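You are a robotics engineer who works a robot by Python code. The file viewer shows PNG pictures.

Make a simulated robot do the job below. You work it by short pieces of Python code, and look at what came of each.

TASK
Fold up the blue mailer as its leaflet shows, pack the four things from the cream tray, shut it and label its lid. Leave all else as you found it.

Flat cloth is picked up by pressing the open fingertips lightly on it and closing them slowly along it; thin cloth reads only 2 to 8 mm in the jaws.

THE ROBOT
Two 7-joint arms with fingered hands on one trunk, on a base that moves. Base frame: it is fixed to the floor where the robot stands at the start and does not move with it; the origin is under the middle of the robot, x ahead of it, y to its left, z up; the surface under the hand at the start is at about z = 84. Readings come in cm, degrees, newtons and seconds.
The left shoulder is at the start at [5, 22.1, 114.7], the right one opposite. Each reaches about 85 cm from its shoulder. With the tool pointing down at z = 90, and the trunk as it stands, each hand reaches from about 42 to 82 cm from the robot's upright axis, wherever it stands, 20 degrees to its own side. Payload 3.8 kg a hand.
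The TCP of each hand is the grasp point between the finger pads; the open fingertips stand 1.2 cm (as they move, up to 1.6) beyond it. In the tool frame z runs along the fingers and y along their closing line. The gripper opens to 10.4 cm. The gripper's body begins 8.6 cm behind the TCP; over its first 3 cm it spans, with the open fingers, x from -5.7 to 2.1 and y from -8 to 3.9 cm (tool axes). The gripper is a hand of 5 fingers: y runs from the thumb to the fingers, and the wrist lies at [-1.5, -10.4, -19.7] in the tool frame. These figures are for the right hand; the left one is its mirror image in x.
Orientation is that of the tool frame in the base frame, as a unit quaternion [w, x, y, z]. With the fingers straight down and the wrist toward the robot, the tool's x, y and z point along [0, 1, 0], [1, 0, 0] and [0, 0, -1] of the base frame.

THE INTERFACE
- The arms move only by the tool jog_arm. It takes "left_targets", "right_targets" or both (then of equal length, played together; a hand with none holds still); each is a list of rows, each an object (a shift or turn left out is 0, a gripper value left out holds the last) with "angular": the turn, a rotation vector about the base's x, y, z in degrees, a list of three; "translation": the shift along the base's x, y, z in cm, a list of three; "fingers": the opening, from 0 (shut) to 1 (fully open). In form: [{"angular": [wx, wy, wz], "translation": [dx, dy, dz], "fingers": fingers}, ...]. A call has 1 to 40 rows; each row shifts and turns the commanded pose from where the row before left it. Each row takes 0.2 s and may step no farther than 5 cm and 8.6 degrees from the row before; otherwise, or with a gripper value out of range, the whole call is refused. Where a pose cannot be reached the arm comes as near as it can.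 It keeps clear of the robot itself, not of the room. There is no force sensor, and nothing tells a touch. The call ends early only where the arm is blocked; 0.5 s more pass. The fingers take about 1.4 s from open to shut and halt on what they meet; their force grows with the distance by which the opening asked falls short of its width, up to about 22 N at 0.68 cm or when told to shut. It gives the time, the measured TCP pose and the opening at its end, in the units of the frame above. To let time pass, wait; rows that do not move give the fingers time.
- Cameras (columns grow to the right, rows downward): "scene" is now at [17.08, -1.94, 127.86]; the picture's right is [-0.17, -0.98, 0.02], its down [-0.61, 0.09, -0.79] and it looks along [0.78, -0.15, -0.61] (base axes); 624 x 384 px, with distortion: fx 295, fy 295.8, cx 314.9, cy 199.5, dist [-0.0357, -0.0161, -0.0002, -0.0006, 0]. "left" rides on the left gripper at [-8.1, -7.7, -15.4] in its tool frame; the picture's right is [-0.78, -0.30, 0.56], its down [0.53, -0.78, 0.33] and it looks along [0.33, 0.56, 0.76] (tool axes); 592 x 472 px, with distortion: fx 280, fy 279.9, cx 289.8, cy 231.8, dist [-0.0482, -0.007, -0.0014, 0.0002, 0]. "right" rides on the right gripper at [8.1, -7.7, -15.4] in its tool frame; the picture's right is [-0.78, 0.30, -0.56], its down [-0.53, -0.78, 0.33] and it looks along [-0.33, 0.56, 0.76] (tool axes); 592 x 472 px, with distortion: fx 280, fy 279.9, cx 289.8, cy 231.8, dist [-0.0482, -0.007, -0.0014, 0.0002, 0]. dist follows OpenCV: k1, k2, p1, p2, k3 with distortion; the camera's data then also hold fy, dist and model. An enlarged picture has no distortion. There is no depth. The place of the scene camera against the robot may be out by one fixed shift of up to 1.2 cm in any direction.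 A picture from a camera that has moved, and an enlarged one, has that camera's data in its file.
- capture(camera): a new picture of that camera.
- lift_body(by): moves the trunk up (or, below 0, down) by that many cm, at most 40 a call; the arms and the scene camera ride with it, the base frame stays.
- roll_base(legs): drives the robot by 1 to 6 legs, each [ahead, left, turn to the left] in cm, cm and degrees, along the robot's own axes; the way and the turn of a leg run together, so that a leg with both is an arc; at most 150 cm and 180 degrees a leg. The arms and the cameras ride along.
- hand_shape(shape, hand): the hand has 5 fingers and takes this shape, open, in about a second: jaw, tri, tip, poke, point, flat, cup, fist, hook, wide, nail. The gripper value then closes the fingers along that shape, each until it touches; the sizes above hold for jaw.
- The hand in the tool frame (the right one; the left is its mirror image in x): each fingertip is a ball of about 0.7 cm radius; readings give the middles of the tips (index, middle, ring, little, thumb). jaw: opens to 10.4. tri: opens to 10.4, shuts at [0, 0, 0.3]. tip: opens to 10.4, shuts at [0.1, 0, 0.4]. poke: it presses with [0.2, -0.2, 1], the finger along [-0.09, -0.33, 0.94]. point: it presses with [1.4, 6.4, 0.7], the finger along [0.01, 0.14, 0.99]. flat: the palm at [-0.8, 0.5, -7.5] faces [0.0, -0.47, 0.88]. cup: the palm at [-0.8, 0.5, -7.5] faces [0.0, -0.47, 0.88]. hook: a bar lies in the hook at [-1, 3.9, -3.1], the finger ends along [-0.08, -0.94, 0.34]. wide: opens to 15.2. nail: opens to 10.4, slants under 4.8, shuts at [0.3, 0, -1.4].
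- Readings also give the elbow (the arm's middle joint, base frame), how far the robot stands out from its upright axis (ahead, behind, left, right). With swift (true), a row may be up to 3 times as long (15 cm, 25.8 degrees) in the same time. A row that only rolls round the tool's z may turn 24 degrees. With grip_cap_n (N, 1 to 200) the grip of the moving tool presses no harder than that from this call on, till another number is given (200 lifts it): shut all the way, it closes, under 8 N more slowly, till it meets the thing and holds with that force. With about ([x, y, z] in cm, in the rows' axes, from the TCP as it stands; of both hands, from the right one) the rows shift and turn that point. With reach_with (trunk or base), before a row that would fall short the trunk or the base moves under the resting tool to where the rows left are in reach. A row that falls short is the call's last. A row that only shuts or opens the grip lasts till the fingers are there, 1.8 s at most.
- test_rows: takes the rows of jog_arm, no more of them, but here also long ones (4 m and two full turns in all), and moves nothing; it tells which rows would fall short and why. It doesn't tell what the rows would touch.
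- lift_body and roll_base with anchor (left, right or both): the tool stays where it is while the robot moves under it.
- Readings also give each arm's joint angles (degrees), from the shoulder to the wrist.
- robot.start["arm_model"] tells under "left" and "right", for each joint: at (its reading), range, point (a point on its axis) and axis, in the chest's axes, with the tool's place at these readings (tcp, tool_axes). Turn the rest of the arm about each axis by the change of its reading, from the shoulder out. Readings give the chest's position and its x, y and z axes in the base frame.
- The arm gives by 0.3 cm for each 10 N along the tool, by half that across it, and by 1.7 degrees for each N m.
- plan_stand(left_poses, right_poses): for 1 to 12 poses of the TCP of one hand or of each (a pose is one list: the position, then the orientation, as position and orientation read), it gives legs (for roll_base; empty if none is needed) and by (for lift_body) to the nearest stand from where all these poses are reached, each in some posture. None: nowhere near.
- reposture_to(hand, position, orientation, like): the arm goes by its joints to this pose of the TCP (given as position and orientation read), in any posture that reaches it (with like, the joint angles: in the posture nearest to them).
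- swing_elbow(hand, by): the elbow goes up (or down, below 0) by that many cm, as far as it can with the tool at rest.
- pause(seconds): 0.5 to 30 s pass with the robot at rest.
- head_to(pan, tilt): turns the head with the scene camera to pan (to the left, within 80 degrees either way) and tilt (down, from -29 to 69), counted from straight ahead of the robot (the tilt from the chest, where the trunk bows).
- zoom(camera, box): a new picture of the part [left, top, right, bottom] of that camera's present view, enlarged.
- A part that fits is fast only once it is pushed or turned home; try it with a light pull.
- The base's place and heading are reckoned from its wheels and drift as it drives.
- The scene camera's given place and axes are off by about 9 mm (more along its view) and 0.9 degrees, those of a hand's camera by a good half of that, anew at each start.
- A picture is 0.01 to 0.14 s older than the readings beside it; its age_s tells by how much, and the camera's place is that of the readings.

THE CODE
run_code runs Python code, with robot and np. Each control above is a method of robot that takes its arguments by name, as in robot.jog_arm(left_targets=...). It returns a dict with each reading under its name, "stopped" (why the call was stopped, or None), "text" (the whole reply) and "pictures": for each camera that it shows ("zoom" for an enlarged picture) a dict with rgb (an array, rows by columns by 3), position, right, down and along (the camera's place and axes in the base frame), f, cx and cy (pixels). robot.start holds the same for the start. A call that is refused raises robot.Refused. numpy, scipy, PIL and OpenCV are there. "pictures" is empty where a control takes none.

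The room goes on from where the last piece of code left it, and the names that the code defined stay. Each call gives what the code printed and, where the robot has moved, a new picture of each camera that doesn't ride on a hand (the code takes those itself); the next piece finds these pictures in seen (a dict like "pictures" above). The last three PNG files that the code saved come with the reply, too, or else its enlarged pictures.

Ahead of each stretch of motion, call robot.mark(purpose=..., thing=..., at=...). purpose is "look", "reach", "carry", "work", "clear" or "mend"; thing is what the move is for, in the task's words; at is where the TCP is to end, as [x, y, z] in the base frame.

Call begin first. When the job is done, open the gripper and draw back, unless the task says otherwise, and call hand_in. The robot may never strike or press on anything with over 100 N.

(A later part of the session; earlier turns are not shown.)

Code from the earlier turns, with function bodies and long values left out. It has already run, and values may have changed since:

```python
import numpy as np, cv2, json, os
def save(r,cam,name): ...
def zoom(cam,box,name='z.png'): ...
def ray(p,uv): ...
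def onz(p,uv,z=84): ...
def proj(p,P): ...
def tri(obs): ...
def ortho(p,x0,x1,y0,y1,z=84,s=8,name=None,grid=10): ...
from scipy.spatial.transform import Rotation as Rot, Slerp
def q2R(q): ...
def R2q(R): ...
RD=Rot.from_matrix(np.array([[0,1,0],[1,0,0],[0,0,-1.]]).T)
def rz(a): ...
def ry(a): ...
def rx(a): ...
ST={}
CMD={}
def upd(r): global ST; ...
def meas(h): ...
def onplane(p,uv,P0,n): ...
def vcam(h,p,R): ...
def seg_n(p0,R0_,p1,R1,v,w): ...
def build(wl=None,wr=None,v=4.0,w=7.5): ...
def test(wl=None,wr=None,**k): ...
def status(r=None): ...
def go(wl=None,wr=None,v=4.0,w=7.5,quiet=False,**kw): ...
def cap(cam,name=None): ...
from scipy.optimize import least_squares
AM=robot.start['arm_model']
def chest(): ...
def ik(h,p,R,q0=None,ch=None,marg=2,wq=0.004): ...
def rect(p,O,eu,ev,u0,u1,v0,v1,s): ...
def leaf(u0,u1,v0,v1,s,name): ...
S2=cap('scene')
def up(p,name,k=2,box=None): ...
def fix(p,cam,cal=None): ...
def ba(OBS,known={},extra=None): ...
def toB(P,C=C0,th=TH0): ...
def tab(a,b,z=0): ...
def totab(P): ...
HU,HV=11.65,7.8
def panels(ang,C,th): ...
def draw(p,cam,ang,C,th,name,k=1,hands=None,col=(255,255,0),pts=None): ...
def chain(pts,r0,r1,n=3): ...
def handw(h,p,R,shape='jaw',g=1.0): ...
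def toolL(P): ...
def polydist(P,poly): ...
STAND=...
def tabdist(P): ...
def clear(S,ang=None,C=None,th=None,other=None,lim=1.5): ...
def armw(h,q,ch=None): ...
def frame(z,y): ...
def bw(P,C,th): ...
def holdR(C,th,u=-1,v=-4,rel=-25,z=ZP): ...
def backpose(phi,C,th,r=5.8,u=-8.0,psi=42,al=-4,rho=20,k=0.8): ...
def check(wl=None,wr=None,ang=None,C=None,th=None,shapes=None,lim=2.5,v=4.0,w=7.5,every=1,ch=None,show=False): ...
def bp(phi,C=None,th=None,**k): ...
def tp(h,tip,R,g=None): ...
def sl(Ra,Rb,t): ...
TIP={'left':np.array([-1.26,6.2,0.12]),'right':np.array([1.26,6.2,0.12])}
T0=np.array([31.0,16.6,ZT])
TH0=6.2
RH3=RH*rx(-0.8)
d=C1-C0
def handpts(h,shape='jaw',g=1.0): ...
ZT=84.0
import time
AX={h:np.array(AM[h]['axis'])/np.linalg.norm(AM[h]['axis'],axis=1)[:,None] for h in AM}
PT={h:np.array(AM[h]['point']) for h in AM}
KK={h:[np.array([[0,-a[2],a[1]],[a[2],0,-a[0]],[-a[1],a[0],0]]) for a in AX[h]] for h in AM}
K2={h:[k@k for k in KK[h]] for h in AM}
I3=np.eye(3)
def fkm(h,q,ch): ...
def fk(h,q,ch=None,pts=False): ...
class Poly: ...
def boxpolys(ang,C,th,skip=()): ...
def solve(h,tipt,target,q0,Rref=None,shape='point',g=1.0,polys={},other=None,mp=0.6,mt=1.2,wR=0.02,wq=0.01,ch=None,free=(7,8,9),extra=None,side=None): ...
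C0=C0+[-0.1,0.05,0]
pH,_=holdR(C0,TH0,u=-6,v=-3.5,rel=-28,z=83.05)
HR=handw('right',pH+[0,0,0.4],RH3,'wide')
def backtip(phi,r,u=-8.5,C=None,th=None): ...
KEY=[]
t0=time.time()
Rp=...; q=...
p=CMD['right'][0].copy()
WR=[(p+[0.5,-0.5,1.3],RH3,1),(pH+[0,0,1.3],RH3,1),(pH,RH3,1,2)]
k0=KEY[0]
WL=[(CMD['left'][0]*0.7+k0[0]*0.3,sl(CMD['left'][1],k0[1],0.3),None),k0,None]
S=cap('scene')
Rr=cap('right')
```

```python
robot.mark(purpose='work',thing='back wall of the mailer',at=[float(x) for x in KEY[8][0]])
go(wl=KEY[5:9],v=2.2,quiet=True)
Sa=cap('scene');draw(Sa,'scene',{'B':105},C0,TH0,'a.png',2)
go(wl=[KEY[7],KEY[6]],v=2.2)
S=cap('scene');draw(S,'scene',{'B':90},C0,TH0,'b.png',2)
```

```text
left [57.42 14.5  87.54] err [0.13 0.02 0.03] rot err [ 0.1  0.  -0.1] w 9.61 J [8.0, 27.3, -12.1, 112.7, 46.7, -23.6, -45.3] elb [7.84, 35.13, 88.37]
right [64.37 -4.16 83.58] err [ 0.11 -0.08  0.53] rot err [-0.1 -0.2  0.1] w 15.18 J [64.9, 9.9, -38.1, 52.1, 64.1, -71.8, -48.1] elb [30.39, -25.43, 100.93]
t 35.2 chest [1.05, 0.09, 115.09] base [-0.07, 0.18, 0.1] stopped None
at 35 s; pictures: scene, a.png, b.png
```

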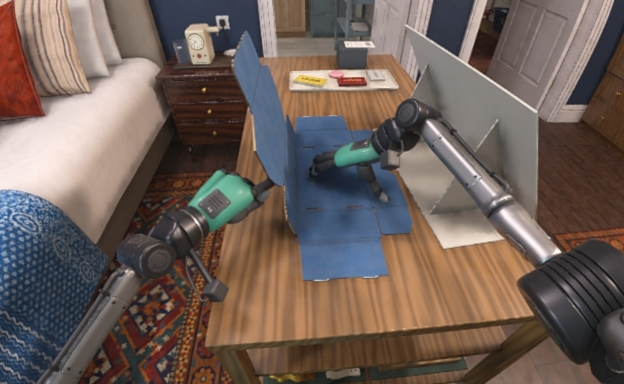

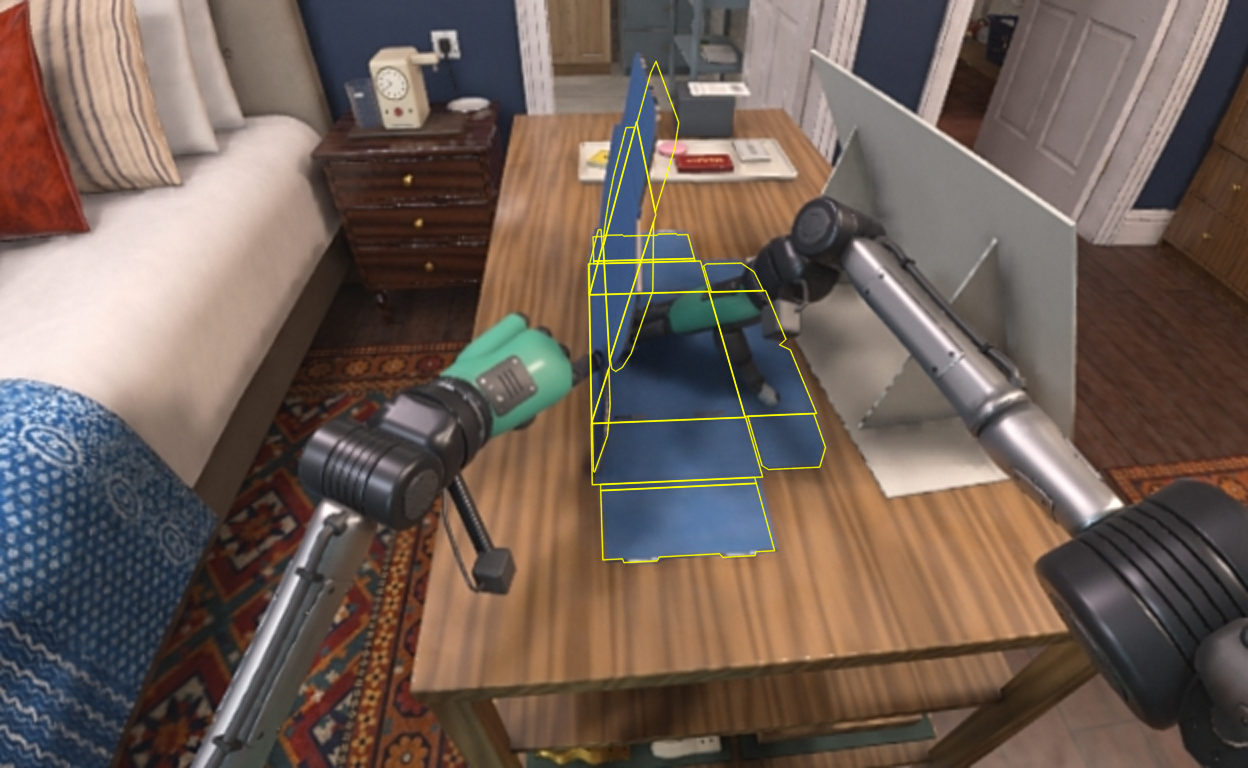

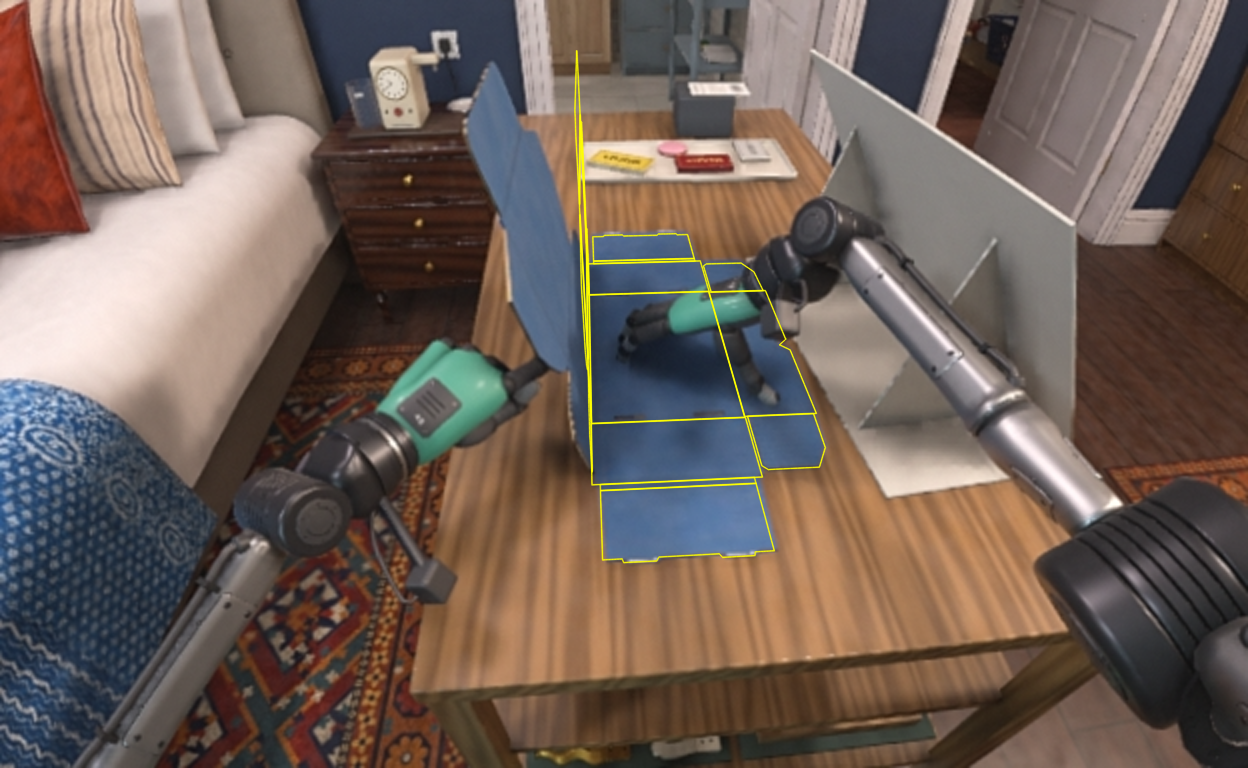

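```python
Lc=cap('left');draw(Lc,'left',{'B':75},C0,TH0,'a.png',1.5)
Z=zoom('left',[230,150,350,250],'b.png');Z2=zoom('scene',[220,130,340,250],'c.png');draw(Z2,'scene',{'B':75},C0,TH0,'c.png',1.5)
```

```text
at 35 s; pictures: a.png, b.png, c.png
```

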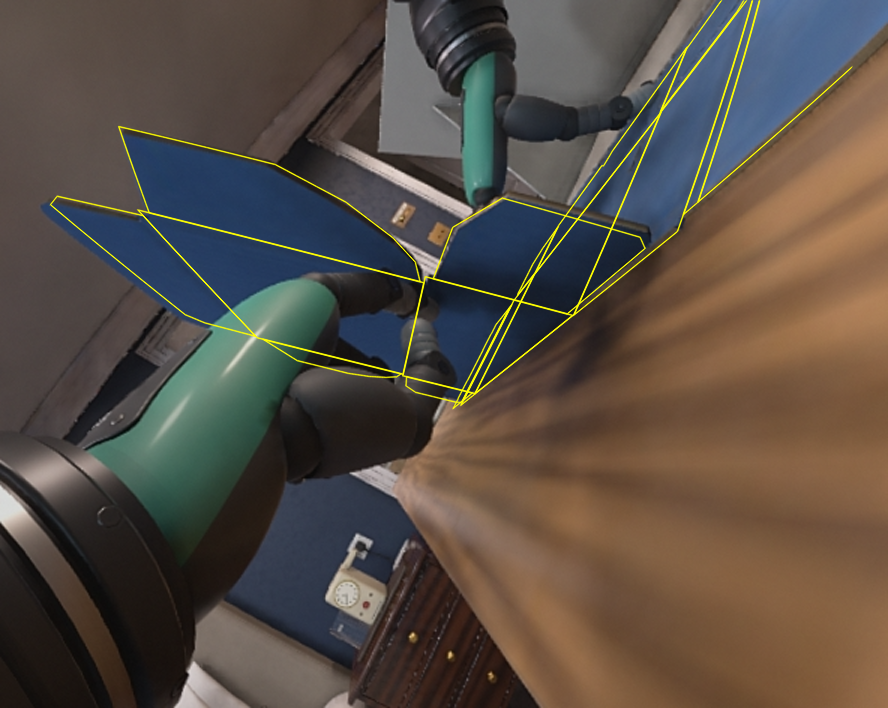

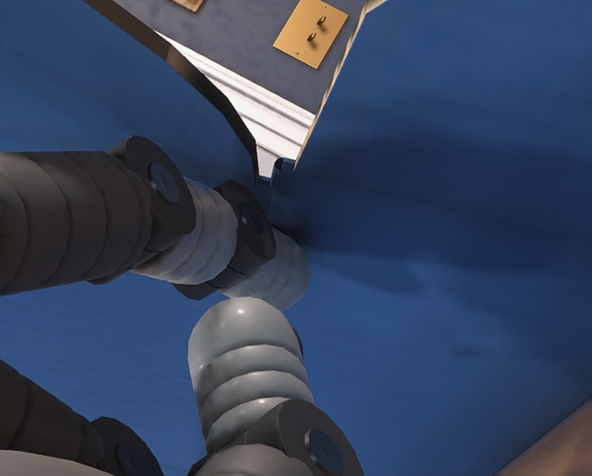

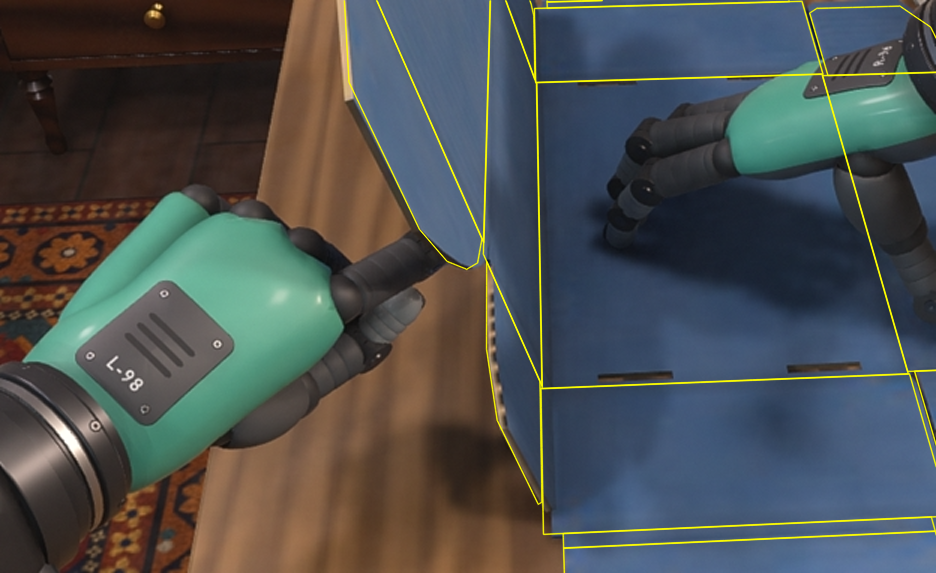

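```python
robot.mark(purpose='work',thing='back wall of the mailer',at=[float(x) for x in KEY[5][0]])
go(wl=[(KEY[5][0]+[0,0.8,-0.5],KEY[5][1],None)],v=2.2,quiet=True)
S=cap('scene');draw(S,'scene',{'B':55},C0,TH0,'a.png',2)
Z=zoom('left',[200,120,380,260],'b.png')
```

```text
at 36 s; pictures: scene, a.png, b.png
```

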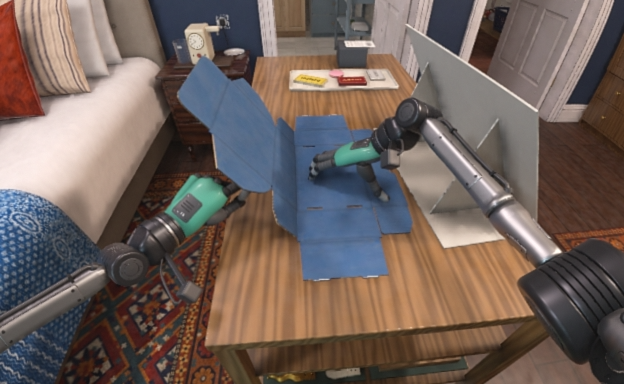

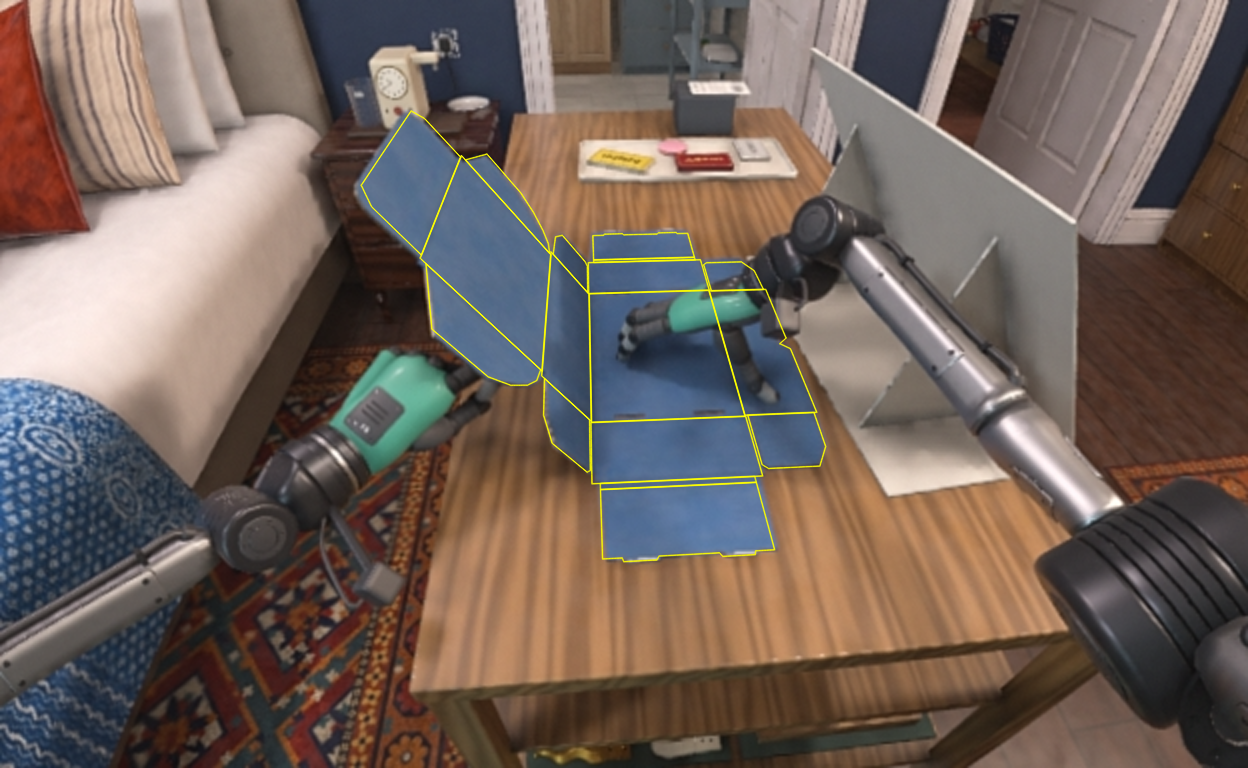

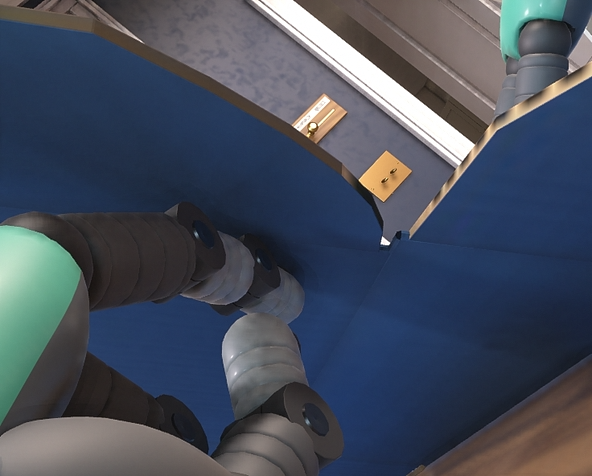

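```python
robot.mark(purpose='work',thing='back wall of the mailer',at=[float(x) for x in KEY[3][0]])
go(wl=[KEY[4],KEY[3]],v=2.2,quiet=True)
S=cap('scene');draw(S,'scene',{'B':40},C0,TH0,'a.png',2)
Z=zoom('left',[200,120,380,260],'b.png')
```

```text
at 38 s; pictures: scene, a.png, b.png
```

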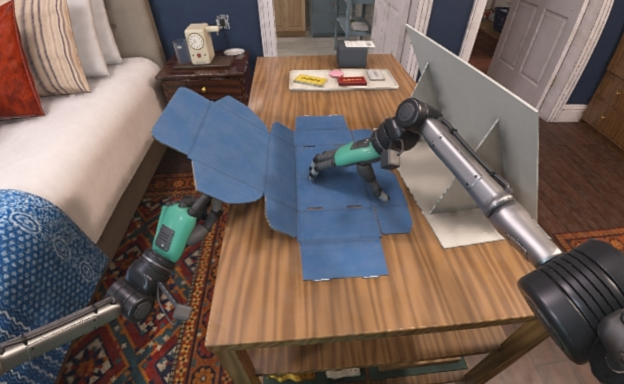

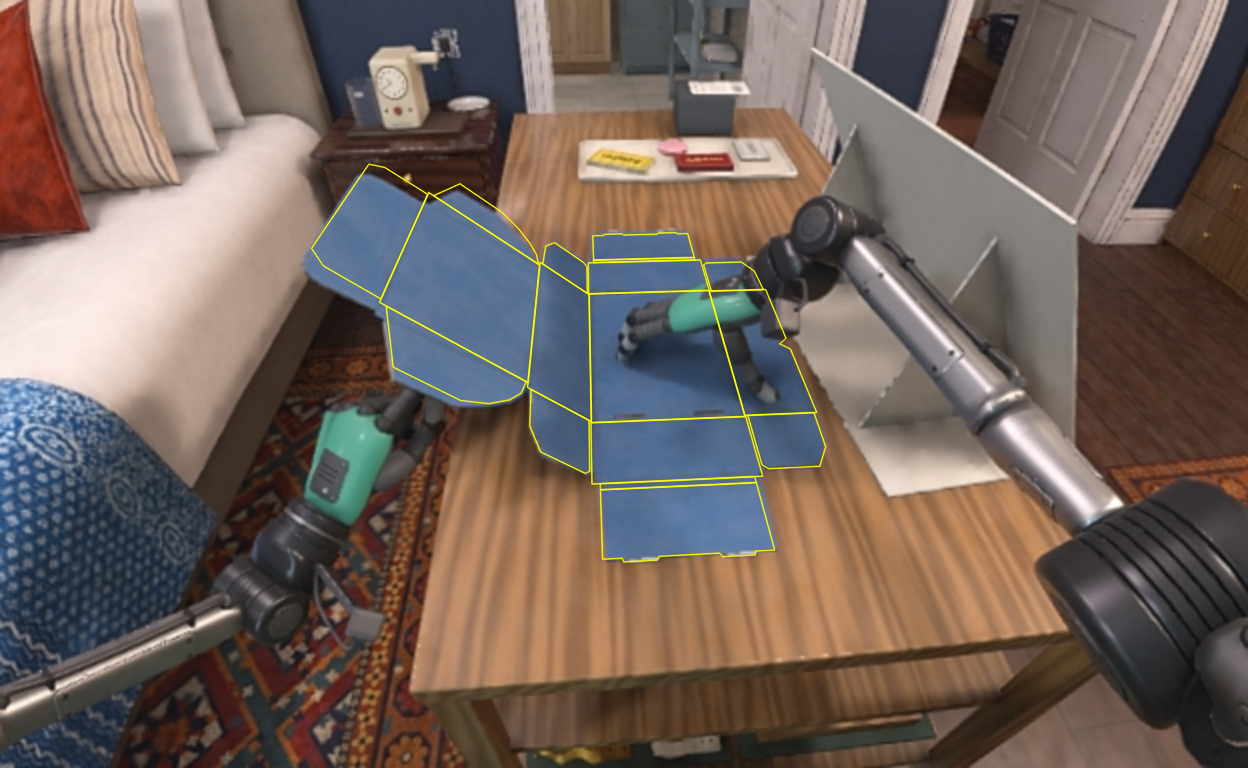

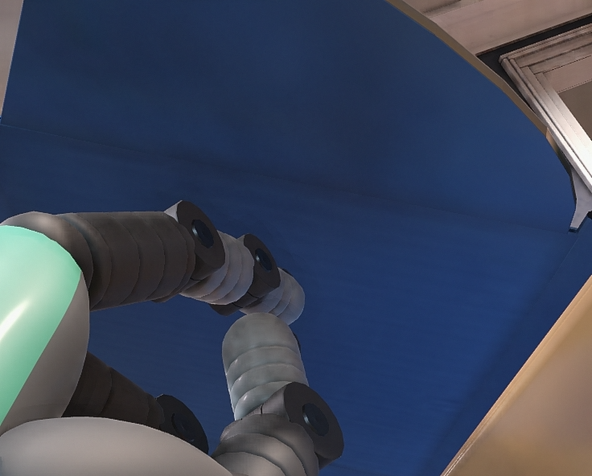

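```python
q=np.array(ST['left_joint angles']);print(q);Rp=CMD['left'][1];KEY2={}
pPark=np.array([43,-17,96.]);RPark=rz(40)*ry(-3)*RD;HRp=handw('right',pPark,RPark,'wide')
for phi,r_ in[(42,12.5),(58,11.5),(74,11),(90,11),(104,11),(116,11),(128,11),(138,11),(148,11),(156,11)]:
    a={'B':phi};tg=backtip(phi,r_,u=-8.5)
    Rref=rz(TH0)*rx(0.6*phi)*rz(-40)*ry(6+phi*0.1)*rx(-20)*frame([1,0,0],[0,0,1])
    p,R,q,c=solve('left',TIP['left'],tg,q,Rref,polys=boxpolys(a,C0,TH0),other=HR if phi<110 else HRp,mp=0.4,wR=0.03,wq=0.004)
    print(phi,tg,q.round(0),round(c,2),round(np.degrees((R*Rp.inv()).magnitude())),R.apply([0,0,1]),clear(np.vstack([handw('left',p,R,'point'),armw('left',q)]),a,C0,TH0,HRp,lim=1.5),'|',clear(HRp,a,C0,TH0,lim=3));Rp=R;KEY2[phi]=(p,R,None)
    if phi>125:
        P=np.vstack([np.linspace(v,np.roll(v,1,0),8).reshape(-1,3) for k,v in panels(a,C0,TH0)[0].items() if k in('T','WL','WR','L')]);print('   lid-stand',clear(np.c_[P,np.zeros(len(P))],lim=6))
_chk=check
def check(wl=None,wr=None,ang=None,C=None,th=None,shapes=None,**k):
    sh={h:(ST[h+'_shape'] if ST[h+'_shape'] in('point','wide') else 'jaw') for h in('left','right')};sh.update(shapes or {});_chk(wl,wr,ang,C,th,sh,**k)
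WRout=[(pH+[-1.5,-0.5,3],RH3,1),((53,-7,91),rz(55)*RD,1),(pPark,RPark,1)]
check(wr=WRout,ang={'B':104},C=C0,th=TH0,lim=3)
test(wl=[KEY2[k] for k in KEY2]);test(wr=WRout);
```

```text
[ 28.6  55.2 -56.5  86.6  55.8  48.7  -1.9]
42 [59.49 16.75 91.91] [ 33.  59. -57.  93.  54.  36.   2.] 0.02 9 [ 0.77 -0.49 -0.42] L:-0.0(idx9) WL:0.5(idx5) | 
58 [59.81 13.75 93.5 ] [ 30.  60. -49. 102.  58.  22. -11.] 0.02 10 [ 0.77 -0.4  -0.5 ] L:-0.0(idx9) WL:0.7(idx5) | 
74 [60.13 10.81 94.56] [ 26.  56. -39. 107.  67.   6. -30.] 0.03 10 [ 0.76 -0.31 -0.57] L:-0.0(idx9) WL:0.8(idx6) | 
90 [60.45  7.83 95.25] [ 26.  49. -32. 111.  51. -13. -24.] 0.05 11 [ 0.74 -0.23 -0.64] L:-0.0(idx9) WL:0.9(idx6) | 
104 [60.75  5.16 95.15] [ 30.  42. -33. 117.  25. -34.  -9.] 0.03 12 [ 0.72 -0.04 -0.69] L:-0.0(idx9) WL:0.9(idx6) | 
116 [60.99  2.94 94.55] [ 32.  34. -36. 118.   9. -49.  -6.] 0.0 10 [ 0.72  0.13 -0.68] L:-0.0(idx9) WL:0.8(idx6) | 
128 [61.21  0.9  93.5 ] [ 37.  29. -41. 117.   4. -58.  -9.] 0.0 8 [ 0.7   0.25 -0.67] L:-0.0(idx9) WL:0.8(idx6) | 
   lid-stand 
138 [61.37 -0.61 92.32] [ 40.  25. -45. 114.   0. -64. -12.] 0.0 7 [ 0.69  0.33 -0.64] L:-0.0(idx9) WL:0.8(idx6) | 
   lid-stand table:5.3(idx0)
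148 [61.51 -1.89 90.88] [ 43.  21. -49. 110.  -4. -69. -14.] 0.0 7 [ 0.68  0.41 -0.61] L:-0.0(idx9) WL:0.9(idx6) | 
   lid-stand table:4.3(idx0) brf:3.9(lit5)
156 [61.6  -2.72 89.59] [ 45.  18. -52. 107.  -6. -73. -16.] 0.0 5 [ 0.67  0.48 -0.57] L:-0.0(idx9) WL:0.9(idx6) | 
   lid-stand table:3.3(idx0) brn:5.7(lit7) brf:1.8(arm)
0 right [62.8 -4.6 86. ]  table:2.6(mid9) bot:2.3(mid9) F:2.4(thumb9) B:2.5(idx9) eFL:2.4(thumb9)
1 right [59.5 -5.4 87.7]  B:2.8(idx9)
7 right [ 43. -17.  96.] [ 27.  47.  -9. 133.  62. -87.   5.] 
17 rows: every row is in reach
left fingertips at the last pose, as now bent (base frame): [[61.6, -2.8, 89.6], [54.9, 0.8, 95.0], [55.1, 1.3, 96.5], [55.5, 1.4, 97.7], [57.8, -1.6, 90.8]]
8 rows: every row is in reach
right fingertips at the last pose, as now bent (base frame): [[48.9, -11.4, 98.0], [50.0, -12.6, 97.8], [51.1, -13.8, 98.2], [51.8, -15.7, 100.3], [36.5, -22.5, 97.2]]
at 38 s; pictures: scene
```

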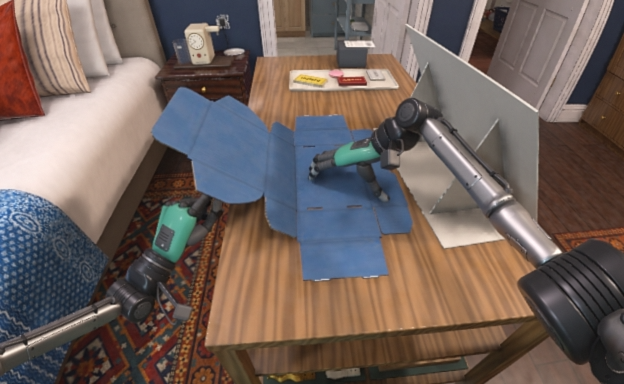

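```python
robot.mark(purpose='work',thing='back wall of the mailer',at=[float(x) for x in KEY2[138][0]])
WL=[KEY2[k] for k in(42,58,74,90,104)]+[KEY2[104],KEY2[116],KEY2[128],KEY2[138]]
WR=[None]*5+WRout+[None]
go(WL,WR,v=3.2)
S=cap('scene');draw(S,'scene',{'B':138},C0,TH0,'a.png',2)
```

```text
left [58.64  4.92 92.46] err [ 0.18 -0.09  0.19] rot err [ 0.3  0.  -0.2] w 9.61 J [31.1, 14.2, -34.9, 113.6, -3.1, -63.9, -25.8] elb [18.39, 27.6, 88.94]
right [ 42.97 -17.06  96.11] err [-0.03 -0.06  0.11] rot err [-0.2  0.1  0. ] w 15.18 J [29.7, 52.1, -12.1, 132.7, 65.3, -83.1, 7.0] elb [14.62, -44.76, 98.6]
t 42.7 chest [1.17, -0.1, 115.12] base [-0.06, 0.18, 0.1] stopped None
at 43 s; pictures: scene, a.png
```

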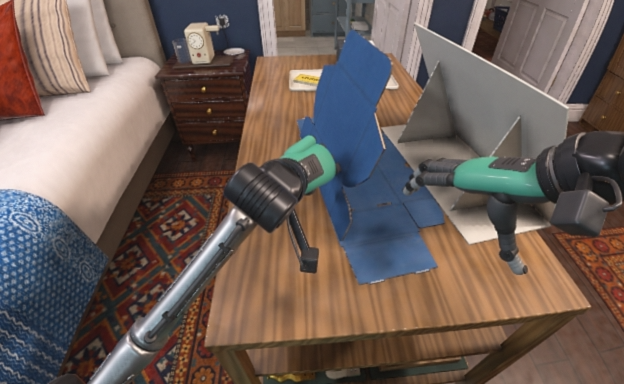

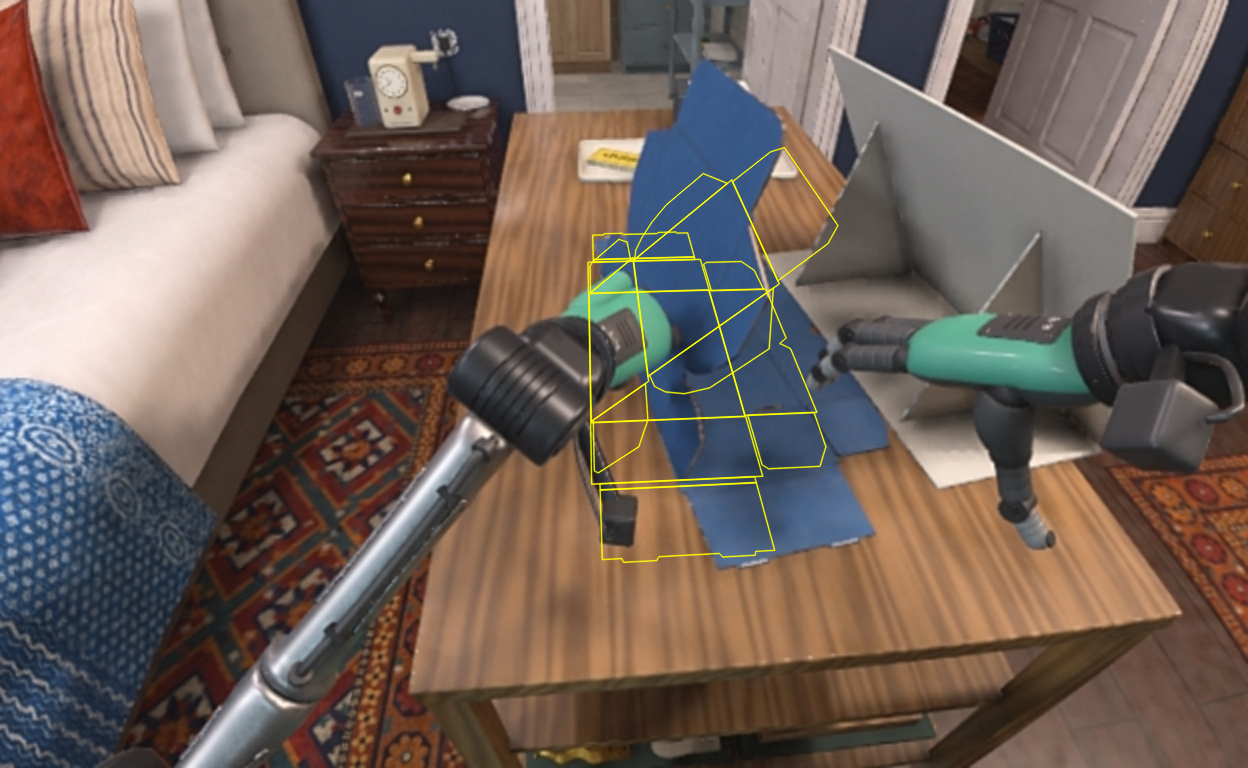

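```python
Za=zoom('scene',[320,170,560,300],'a.png');Zb=zoom('scene',[280,10,460,170],'b.png');Rr=cap('right','c.png');Lc=cap('left')
```

```text
at 43 s; pictures: a.png, b.png, c.png
```

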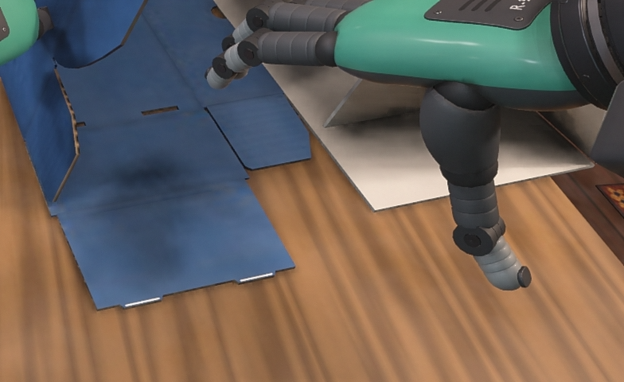

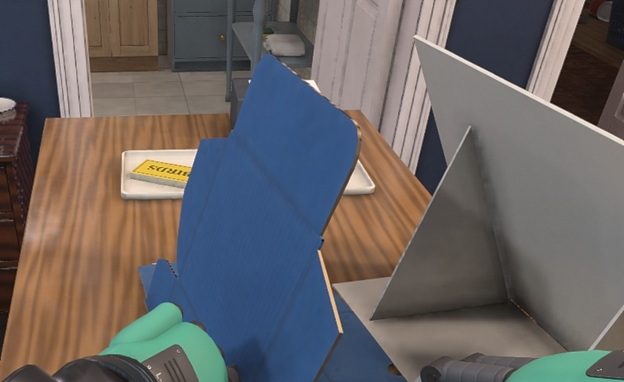

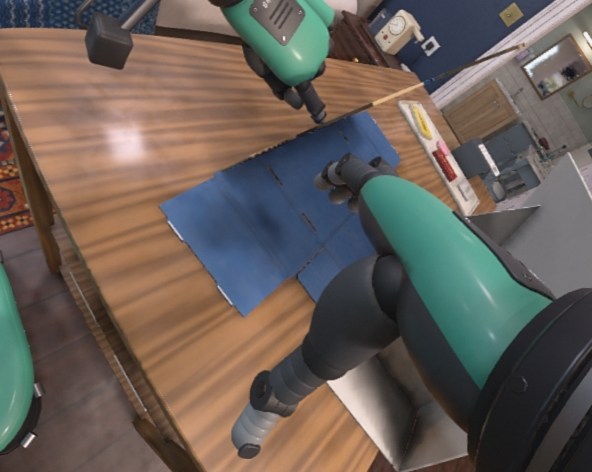

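```python
def fitbox(obs,ang,C,th,free=(),pose=True,verbose=True):
    """obs: (cam,pic,[(panel,vertex index or local xy,uv),...])"""
    free=list(free)
    def unpack(x):
        a=dict(ang);a.update({k:x[3+i] for i,k in enumerate(free)});return a,np.array([x[0],x[1],C[2]]),x[2]
    FO=[(fix(p,c),d) for c,p,d in obs]
    def f(x):
        a,c,t=unpack(x);pp,FR=panels(a,c,t);r=[]
        for q,d in FO:
            P=[pp[n][i] if isinstance(i,int) else FR[n][1]+FR[n][0].apply(list(i)+[0]*(3-len(i))) for n,i,uv in d]
            dist=np.linalg.norm(np.array(P)-q['position'],axis=1)
            r.append(((proj(q,P)-np.array([uv for _,_,uv in d]))*dist[:,None]/q['f']).ravel())
        r.append((x-x0)*np.r_[[1e-4 if pose else 10]*3,[1e-4]*len(free)]);return np.concatenate(r)
    x0=np.r_[C[0],C[1],th,[ang.get(k,0) for k in free]].astype(float)
    s=least_squares(f,x0,loss='soft_l1',f_scale=0.2);a,c,t=unpack(s.x)
    if verbose: print('C',c,'th',round(t,1),{k:round(v,1) for k,v in a.items()},'res',f(s.x)[:-len(x0)].round(1))
    return a,c,t
A,C,TH=fitbox([('scene',Za,[('IL',(7.1,7.1),(97,309)),('IL',(-7.1,7.1),(295,266)),('eFL',3,(311,157)),('OL',(-7.85,7.8),(249,178))]),
 ('scene',Zb,[('WL',5,(341,333)),('WR',5,(201,139)),('L',3,(322,243))]),('right',Rr,[('IL',(7.1,7.1),(159,206)),('IL',(-7.1,7.1),(244,316))])],{'B':115},C0,TH0,['B','L'])
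st_new=onz(fix(Za,'scene'),[(375,209),(595,165)],84.3);st_f=onz(fix(Zb,'scene'),[(333,283)],84.3)
st_old=onz(fix(S2,'scene'),[(443.5,248),(535,234),(373,129)],84.3)
print(st_old,st_new,st_f)
draw(S,'scene',A,C,TH,'a.png',2)
```

```text
C [69.69 -4.46 84.25] th 16.2 {'B': np.float64(114.4), 'L': np.float64(-9.6)} res [ 0.  -0.   0.  -0.  -0.1 -0.   0.  -0.   0.1 -0.2  0.   0.1 -0.1 -0.1 -0.1 -0.1  0.   0.1]
[[ 49.49 -20.91  84.3 ]
 [ 53.54 -39.79  84.3 ]
 [ 90.68 -12.26  84.3 ]] [[ 50.65 -25.91  84.3 ]
 [ 55.85 -44.33  84.3 ]] [[ 91.63 -14.6   84.3 ]]
at 43 s; pictures: a.png
```

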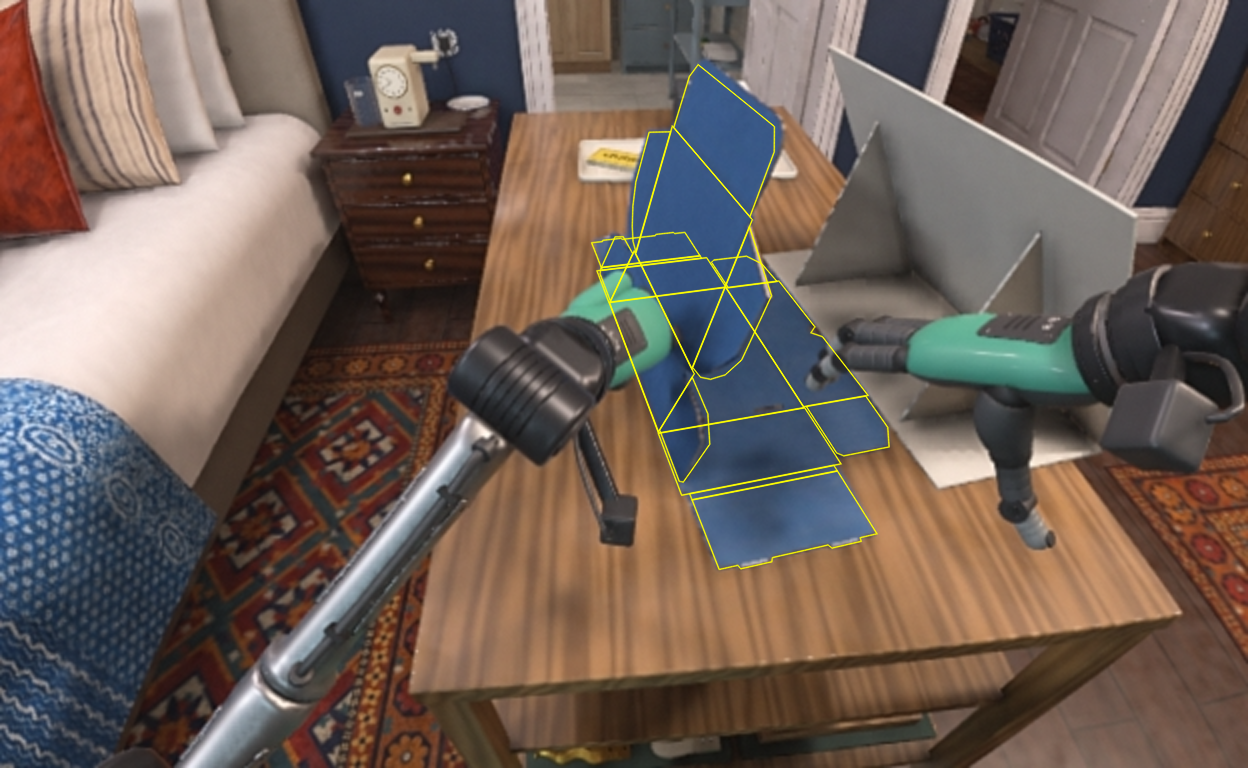

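```python
STAND0={k:v.copy() for k,v in STAND.items()};ST_OLD=st_old.copy()
def rigid2(Aa,Bb):
    ca,cb=Aa.mean(0),Bb.mean(0);a=Aa-ca;b=Bb-cb;t=np.degrees(np.arctan2((a[:,0]*b[:,1]-a[:,1]*b[:,0]).sum(),(a[:,:2]*b[:,:2]).sum()));return t,ca,cb
t_,ca,cb=rigid2(st_old,np.vstack([st_new,st_f]));print(t_,cb-ca)
for k in STAND: STAND[k]=rz(t_).apply(STAND0[k]-ca)+cb
Zk=zoom('right',[230,20,540,190]);draw(Zk,'right',A,C,TH,'b.png',2)
q=np.array(ST['left_joint angles']);K3=[]
for phi,r_ in[(100,8.8),(85,9.2),(70,9.8),(55,10.5),(38,12)]:
    a={'B':phi};tg=backtip(phi,r_,u=-8.3,C=C,th=TH)
    Rref=rz(TH-4)*rx(0.6*(phi+15))*rz(-40)*ry(6+phi*0.1)*rx(-20)*frame([1,0,0],[0,0,1])
    p,R,q,c=solve('left',TIP['left'],tg,q,Rref,polys=boxpolys(a,C,TH),mp=0.4,wR=0.03,wq=0.004)
    print(phi,tg,q.round(0),round(c,2),clear(np.vstack([handw('left',p,R,'point'),armw('left',q)]),a,C,TH,HRp,lim=1.5));K3.append((p,R,None))
t=test(wl=K3)
robot.mark(purpose='mend',thing='back wall of the mailer',at=[float(x) for x in K3[-1][0]])
go(wl=K3,v=3)
S=cap('scene');draw(S,'scene',{'B':50},C,TH,'a.png',2)
Rr=cap('right');draw(Rr,'right',{'B':50},C,TH,'c.png',2)
```

```text
3.3818816137474497 [ 1.47 -3.96  0.  ]
100 [59.71  0.14 93.08] [ 21.  16. -31. 119.  -6. -53. -13.] 0.0 B:0.6(idx9) L:-0.0(idx9) WL:0.7(idx5)
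85 [59.06  2.39 93.33] [ 14.  20. -26. 121.  -1. -39.  -9.] 0.0 B:1.0(idx9) L:-0.0(idx9) WL:0.6(idx5)
70 [58.36  4.78 93.13] [  8.  24. -21. 119.   5. -23.  -5.] 0.01 L:-0.0(idx9) WL:0.6(idx5)
55 [57.64  7.24 92.31] [  4.  29. -19. 115.  12. -10.   1.] 0.02 L:-0.0(idx9) WL:0.5(idx5)
38 [56.74 10.35 90.89] [  5.  41. -23. 109.  25.   5.  17.] 0.18 L:-0.0(idx9) WL:0.4(idx4)
12 rows: every row is in reach
left fingertips at the last pose, as now bent (base frame): [[56.8, 10.3, 91.0], [50.4, 16.6, 88.4], [50.6, 18.1, 88.2], [51.0, 19.3, 88.4], [53.1, 11.8, 89.9]]
left [54.19 12.83 85.82] err [ 0.15 -0.    0.09] rot err [ 0.1  0.  -0.3] w 0.0 J [6.1, 42.1, -24.1, 109.0, 32.2, 5.4, 10.2] elb [7.08, 40.98, 92.08]
right [ 42.96 -17.03  96.13] err [-0.04 -0.03  0.13] rot err [-0.2  0.1  0. ] w 15.18 J [29.7, 52.1, -12.1, 132.6, 65.3, -83.1, 6.9] elb [14.62, -44.76, 98.6]
t 45.6 chest [1.13, -0.07, 115.12] base [-0.07, 0.18, 0.1] stopped None
at 46 s; pictures: scene, b.png, a.png, c.png
```

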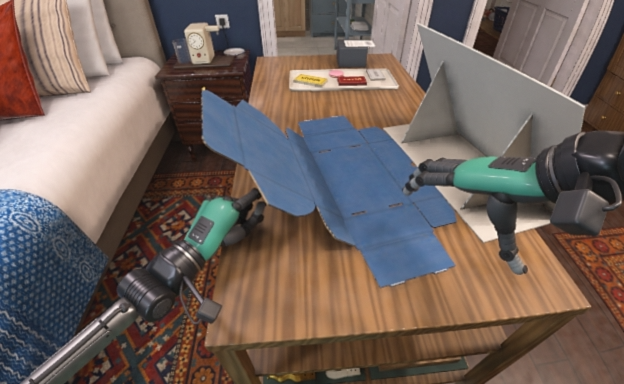

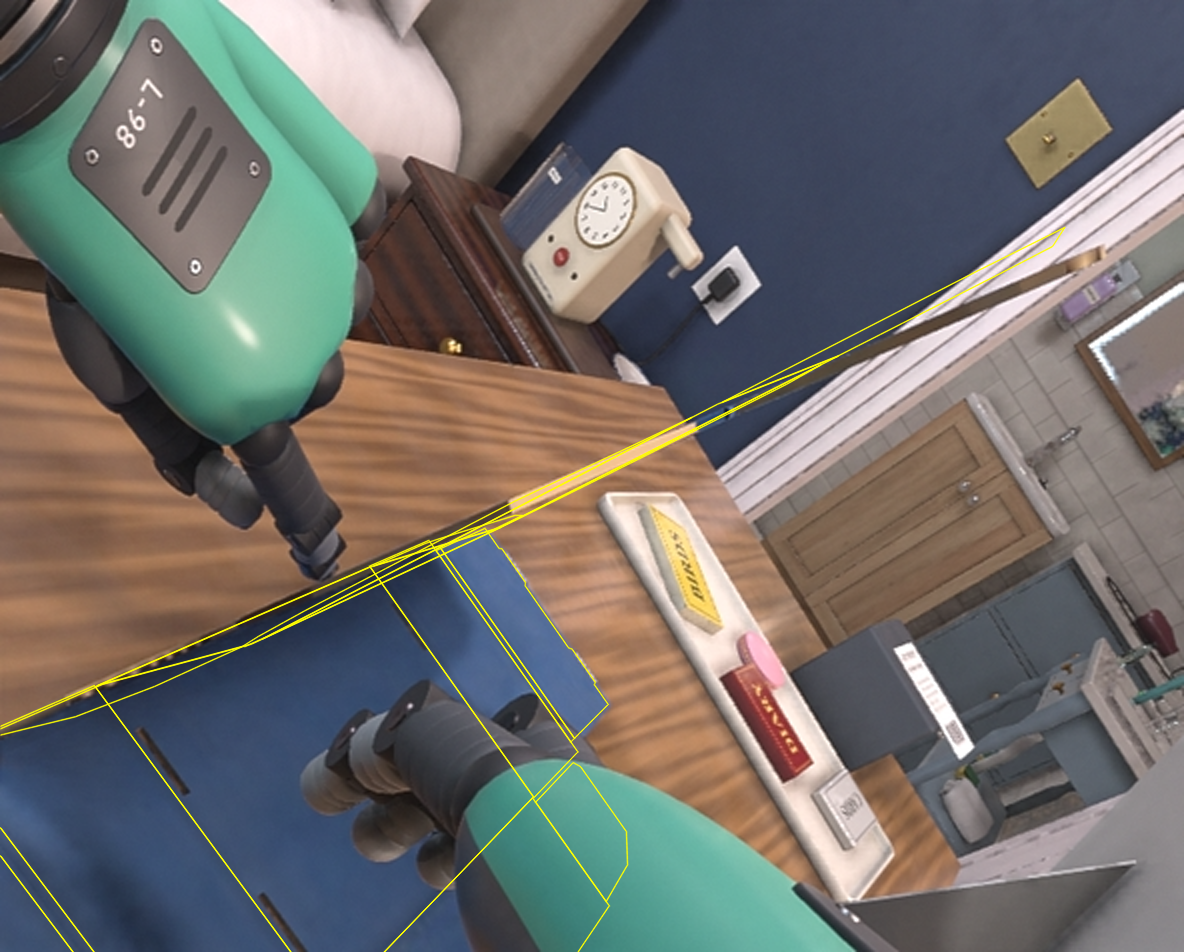

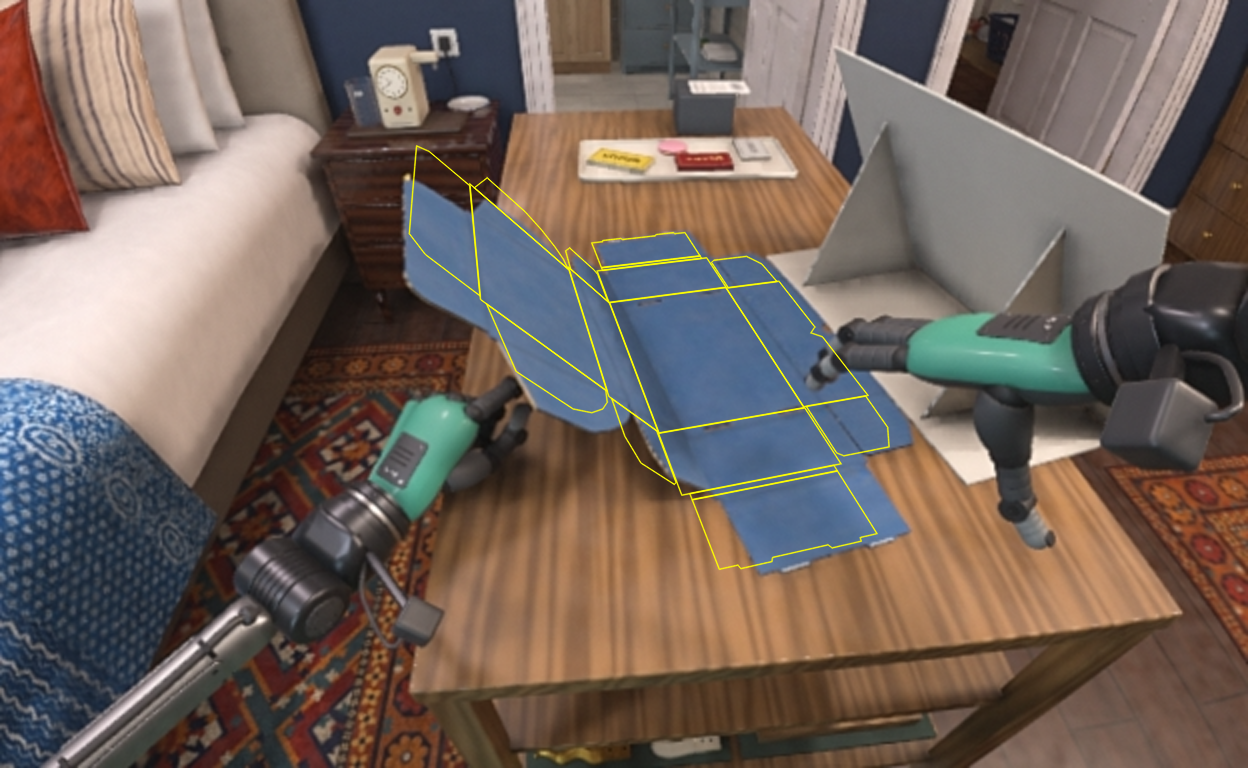

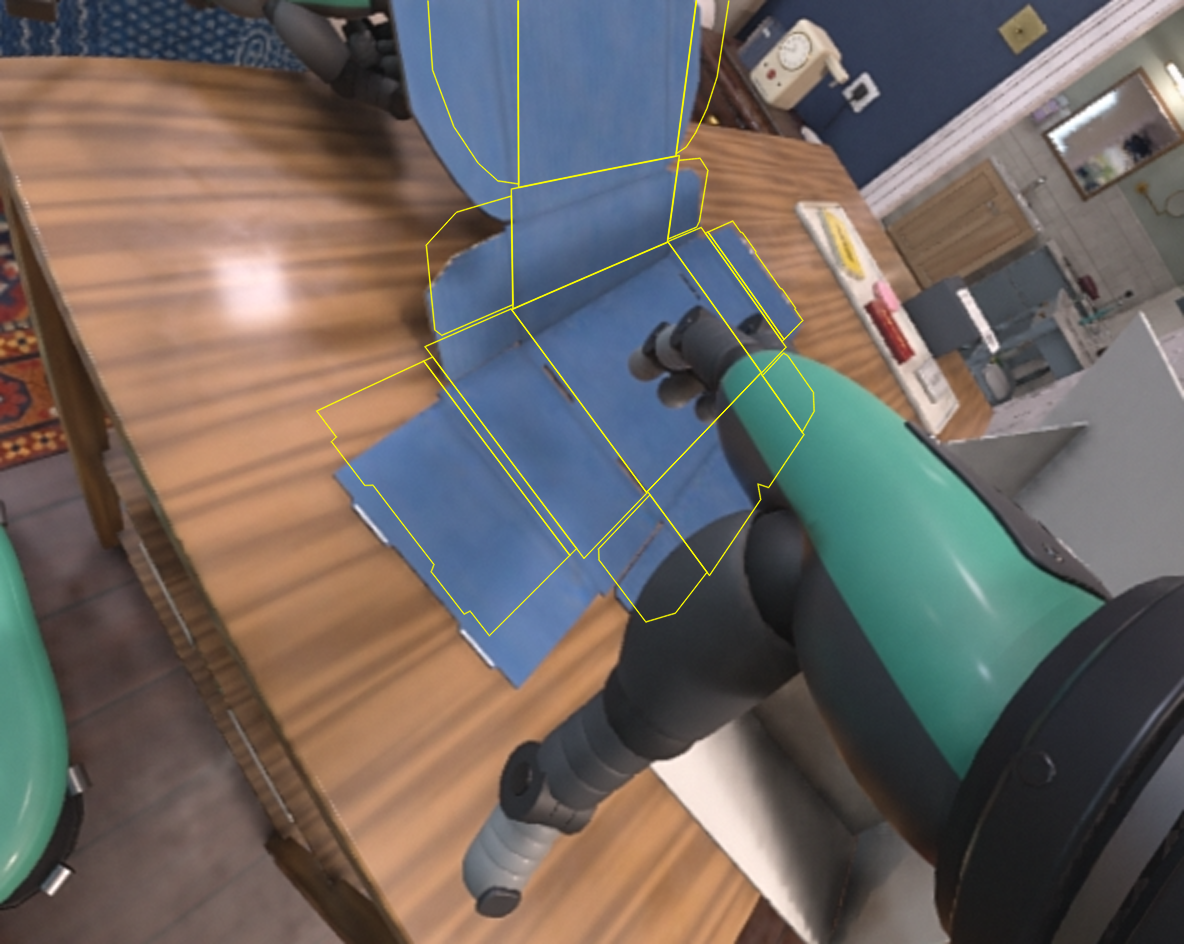

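```python
Za=zoom('scene',[340,180,600,310],'a.png');Zb=zoom('scene',[370,10,610,190],'b.png');Zc=zoom('scene',[190,70,400,250],'c.png')
```

```text
at 46 s; pictures: a.png, b.png, c.png
```

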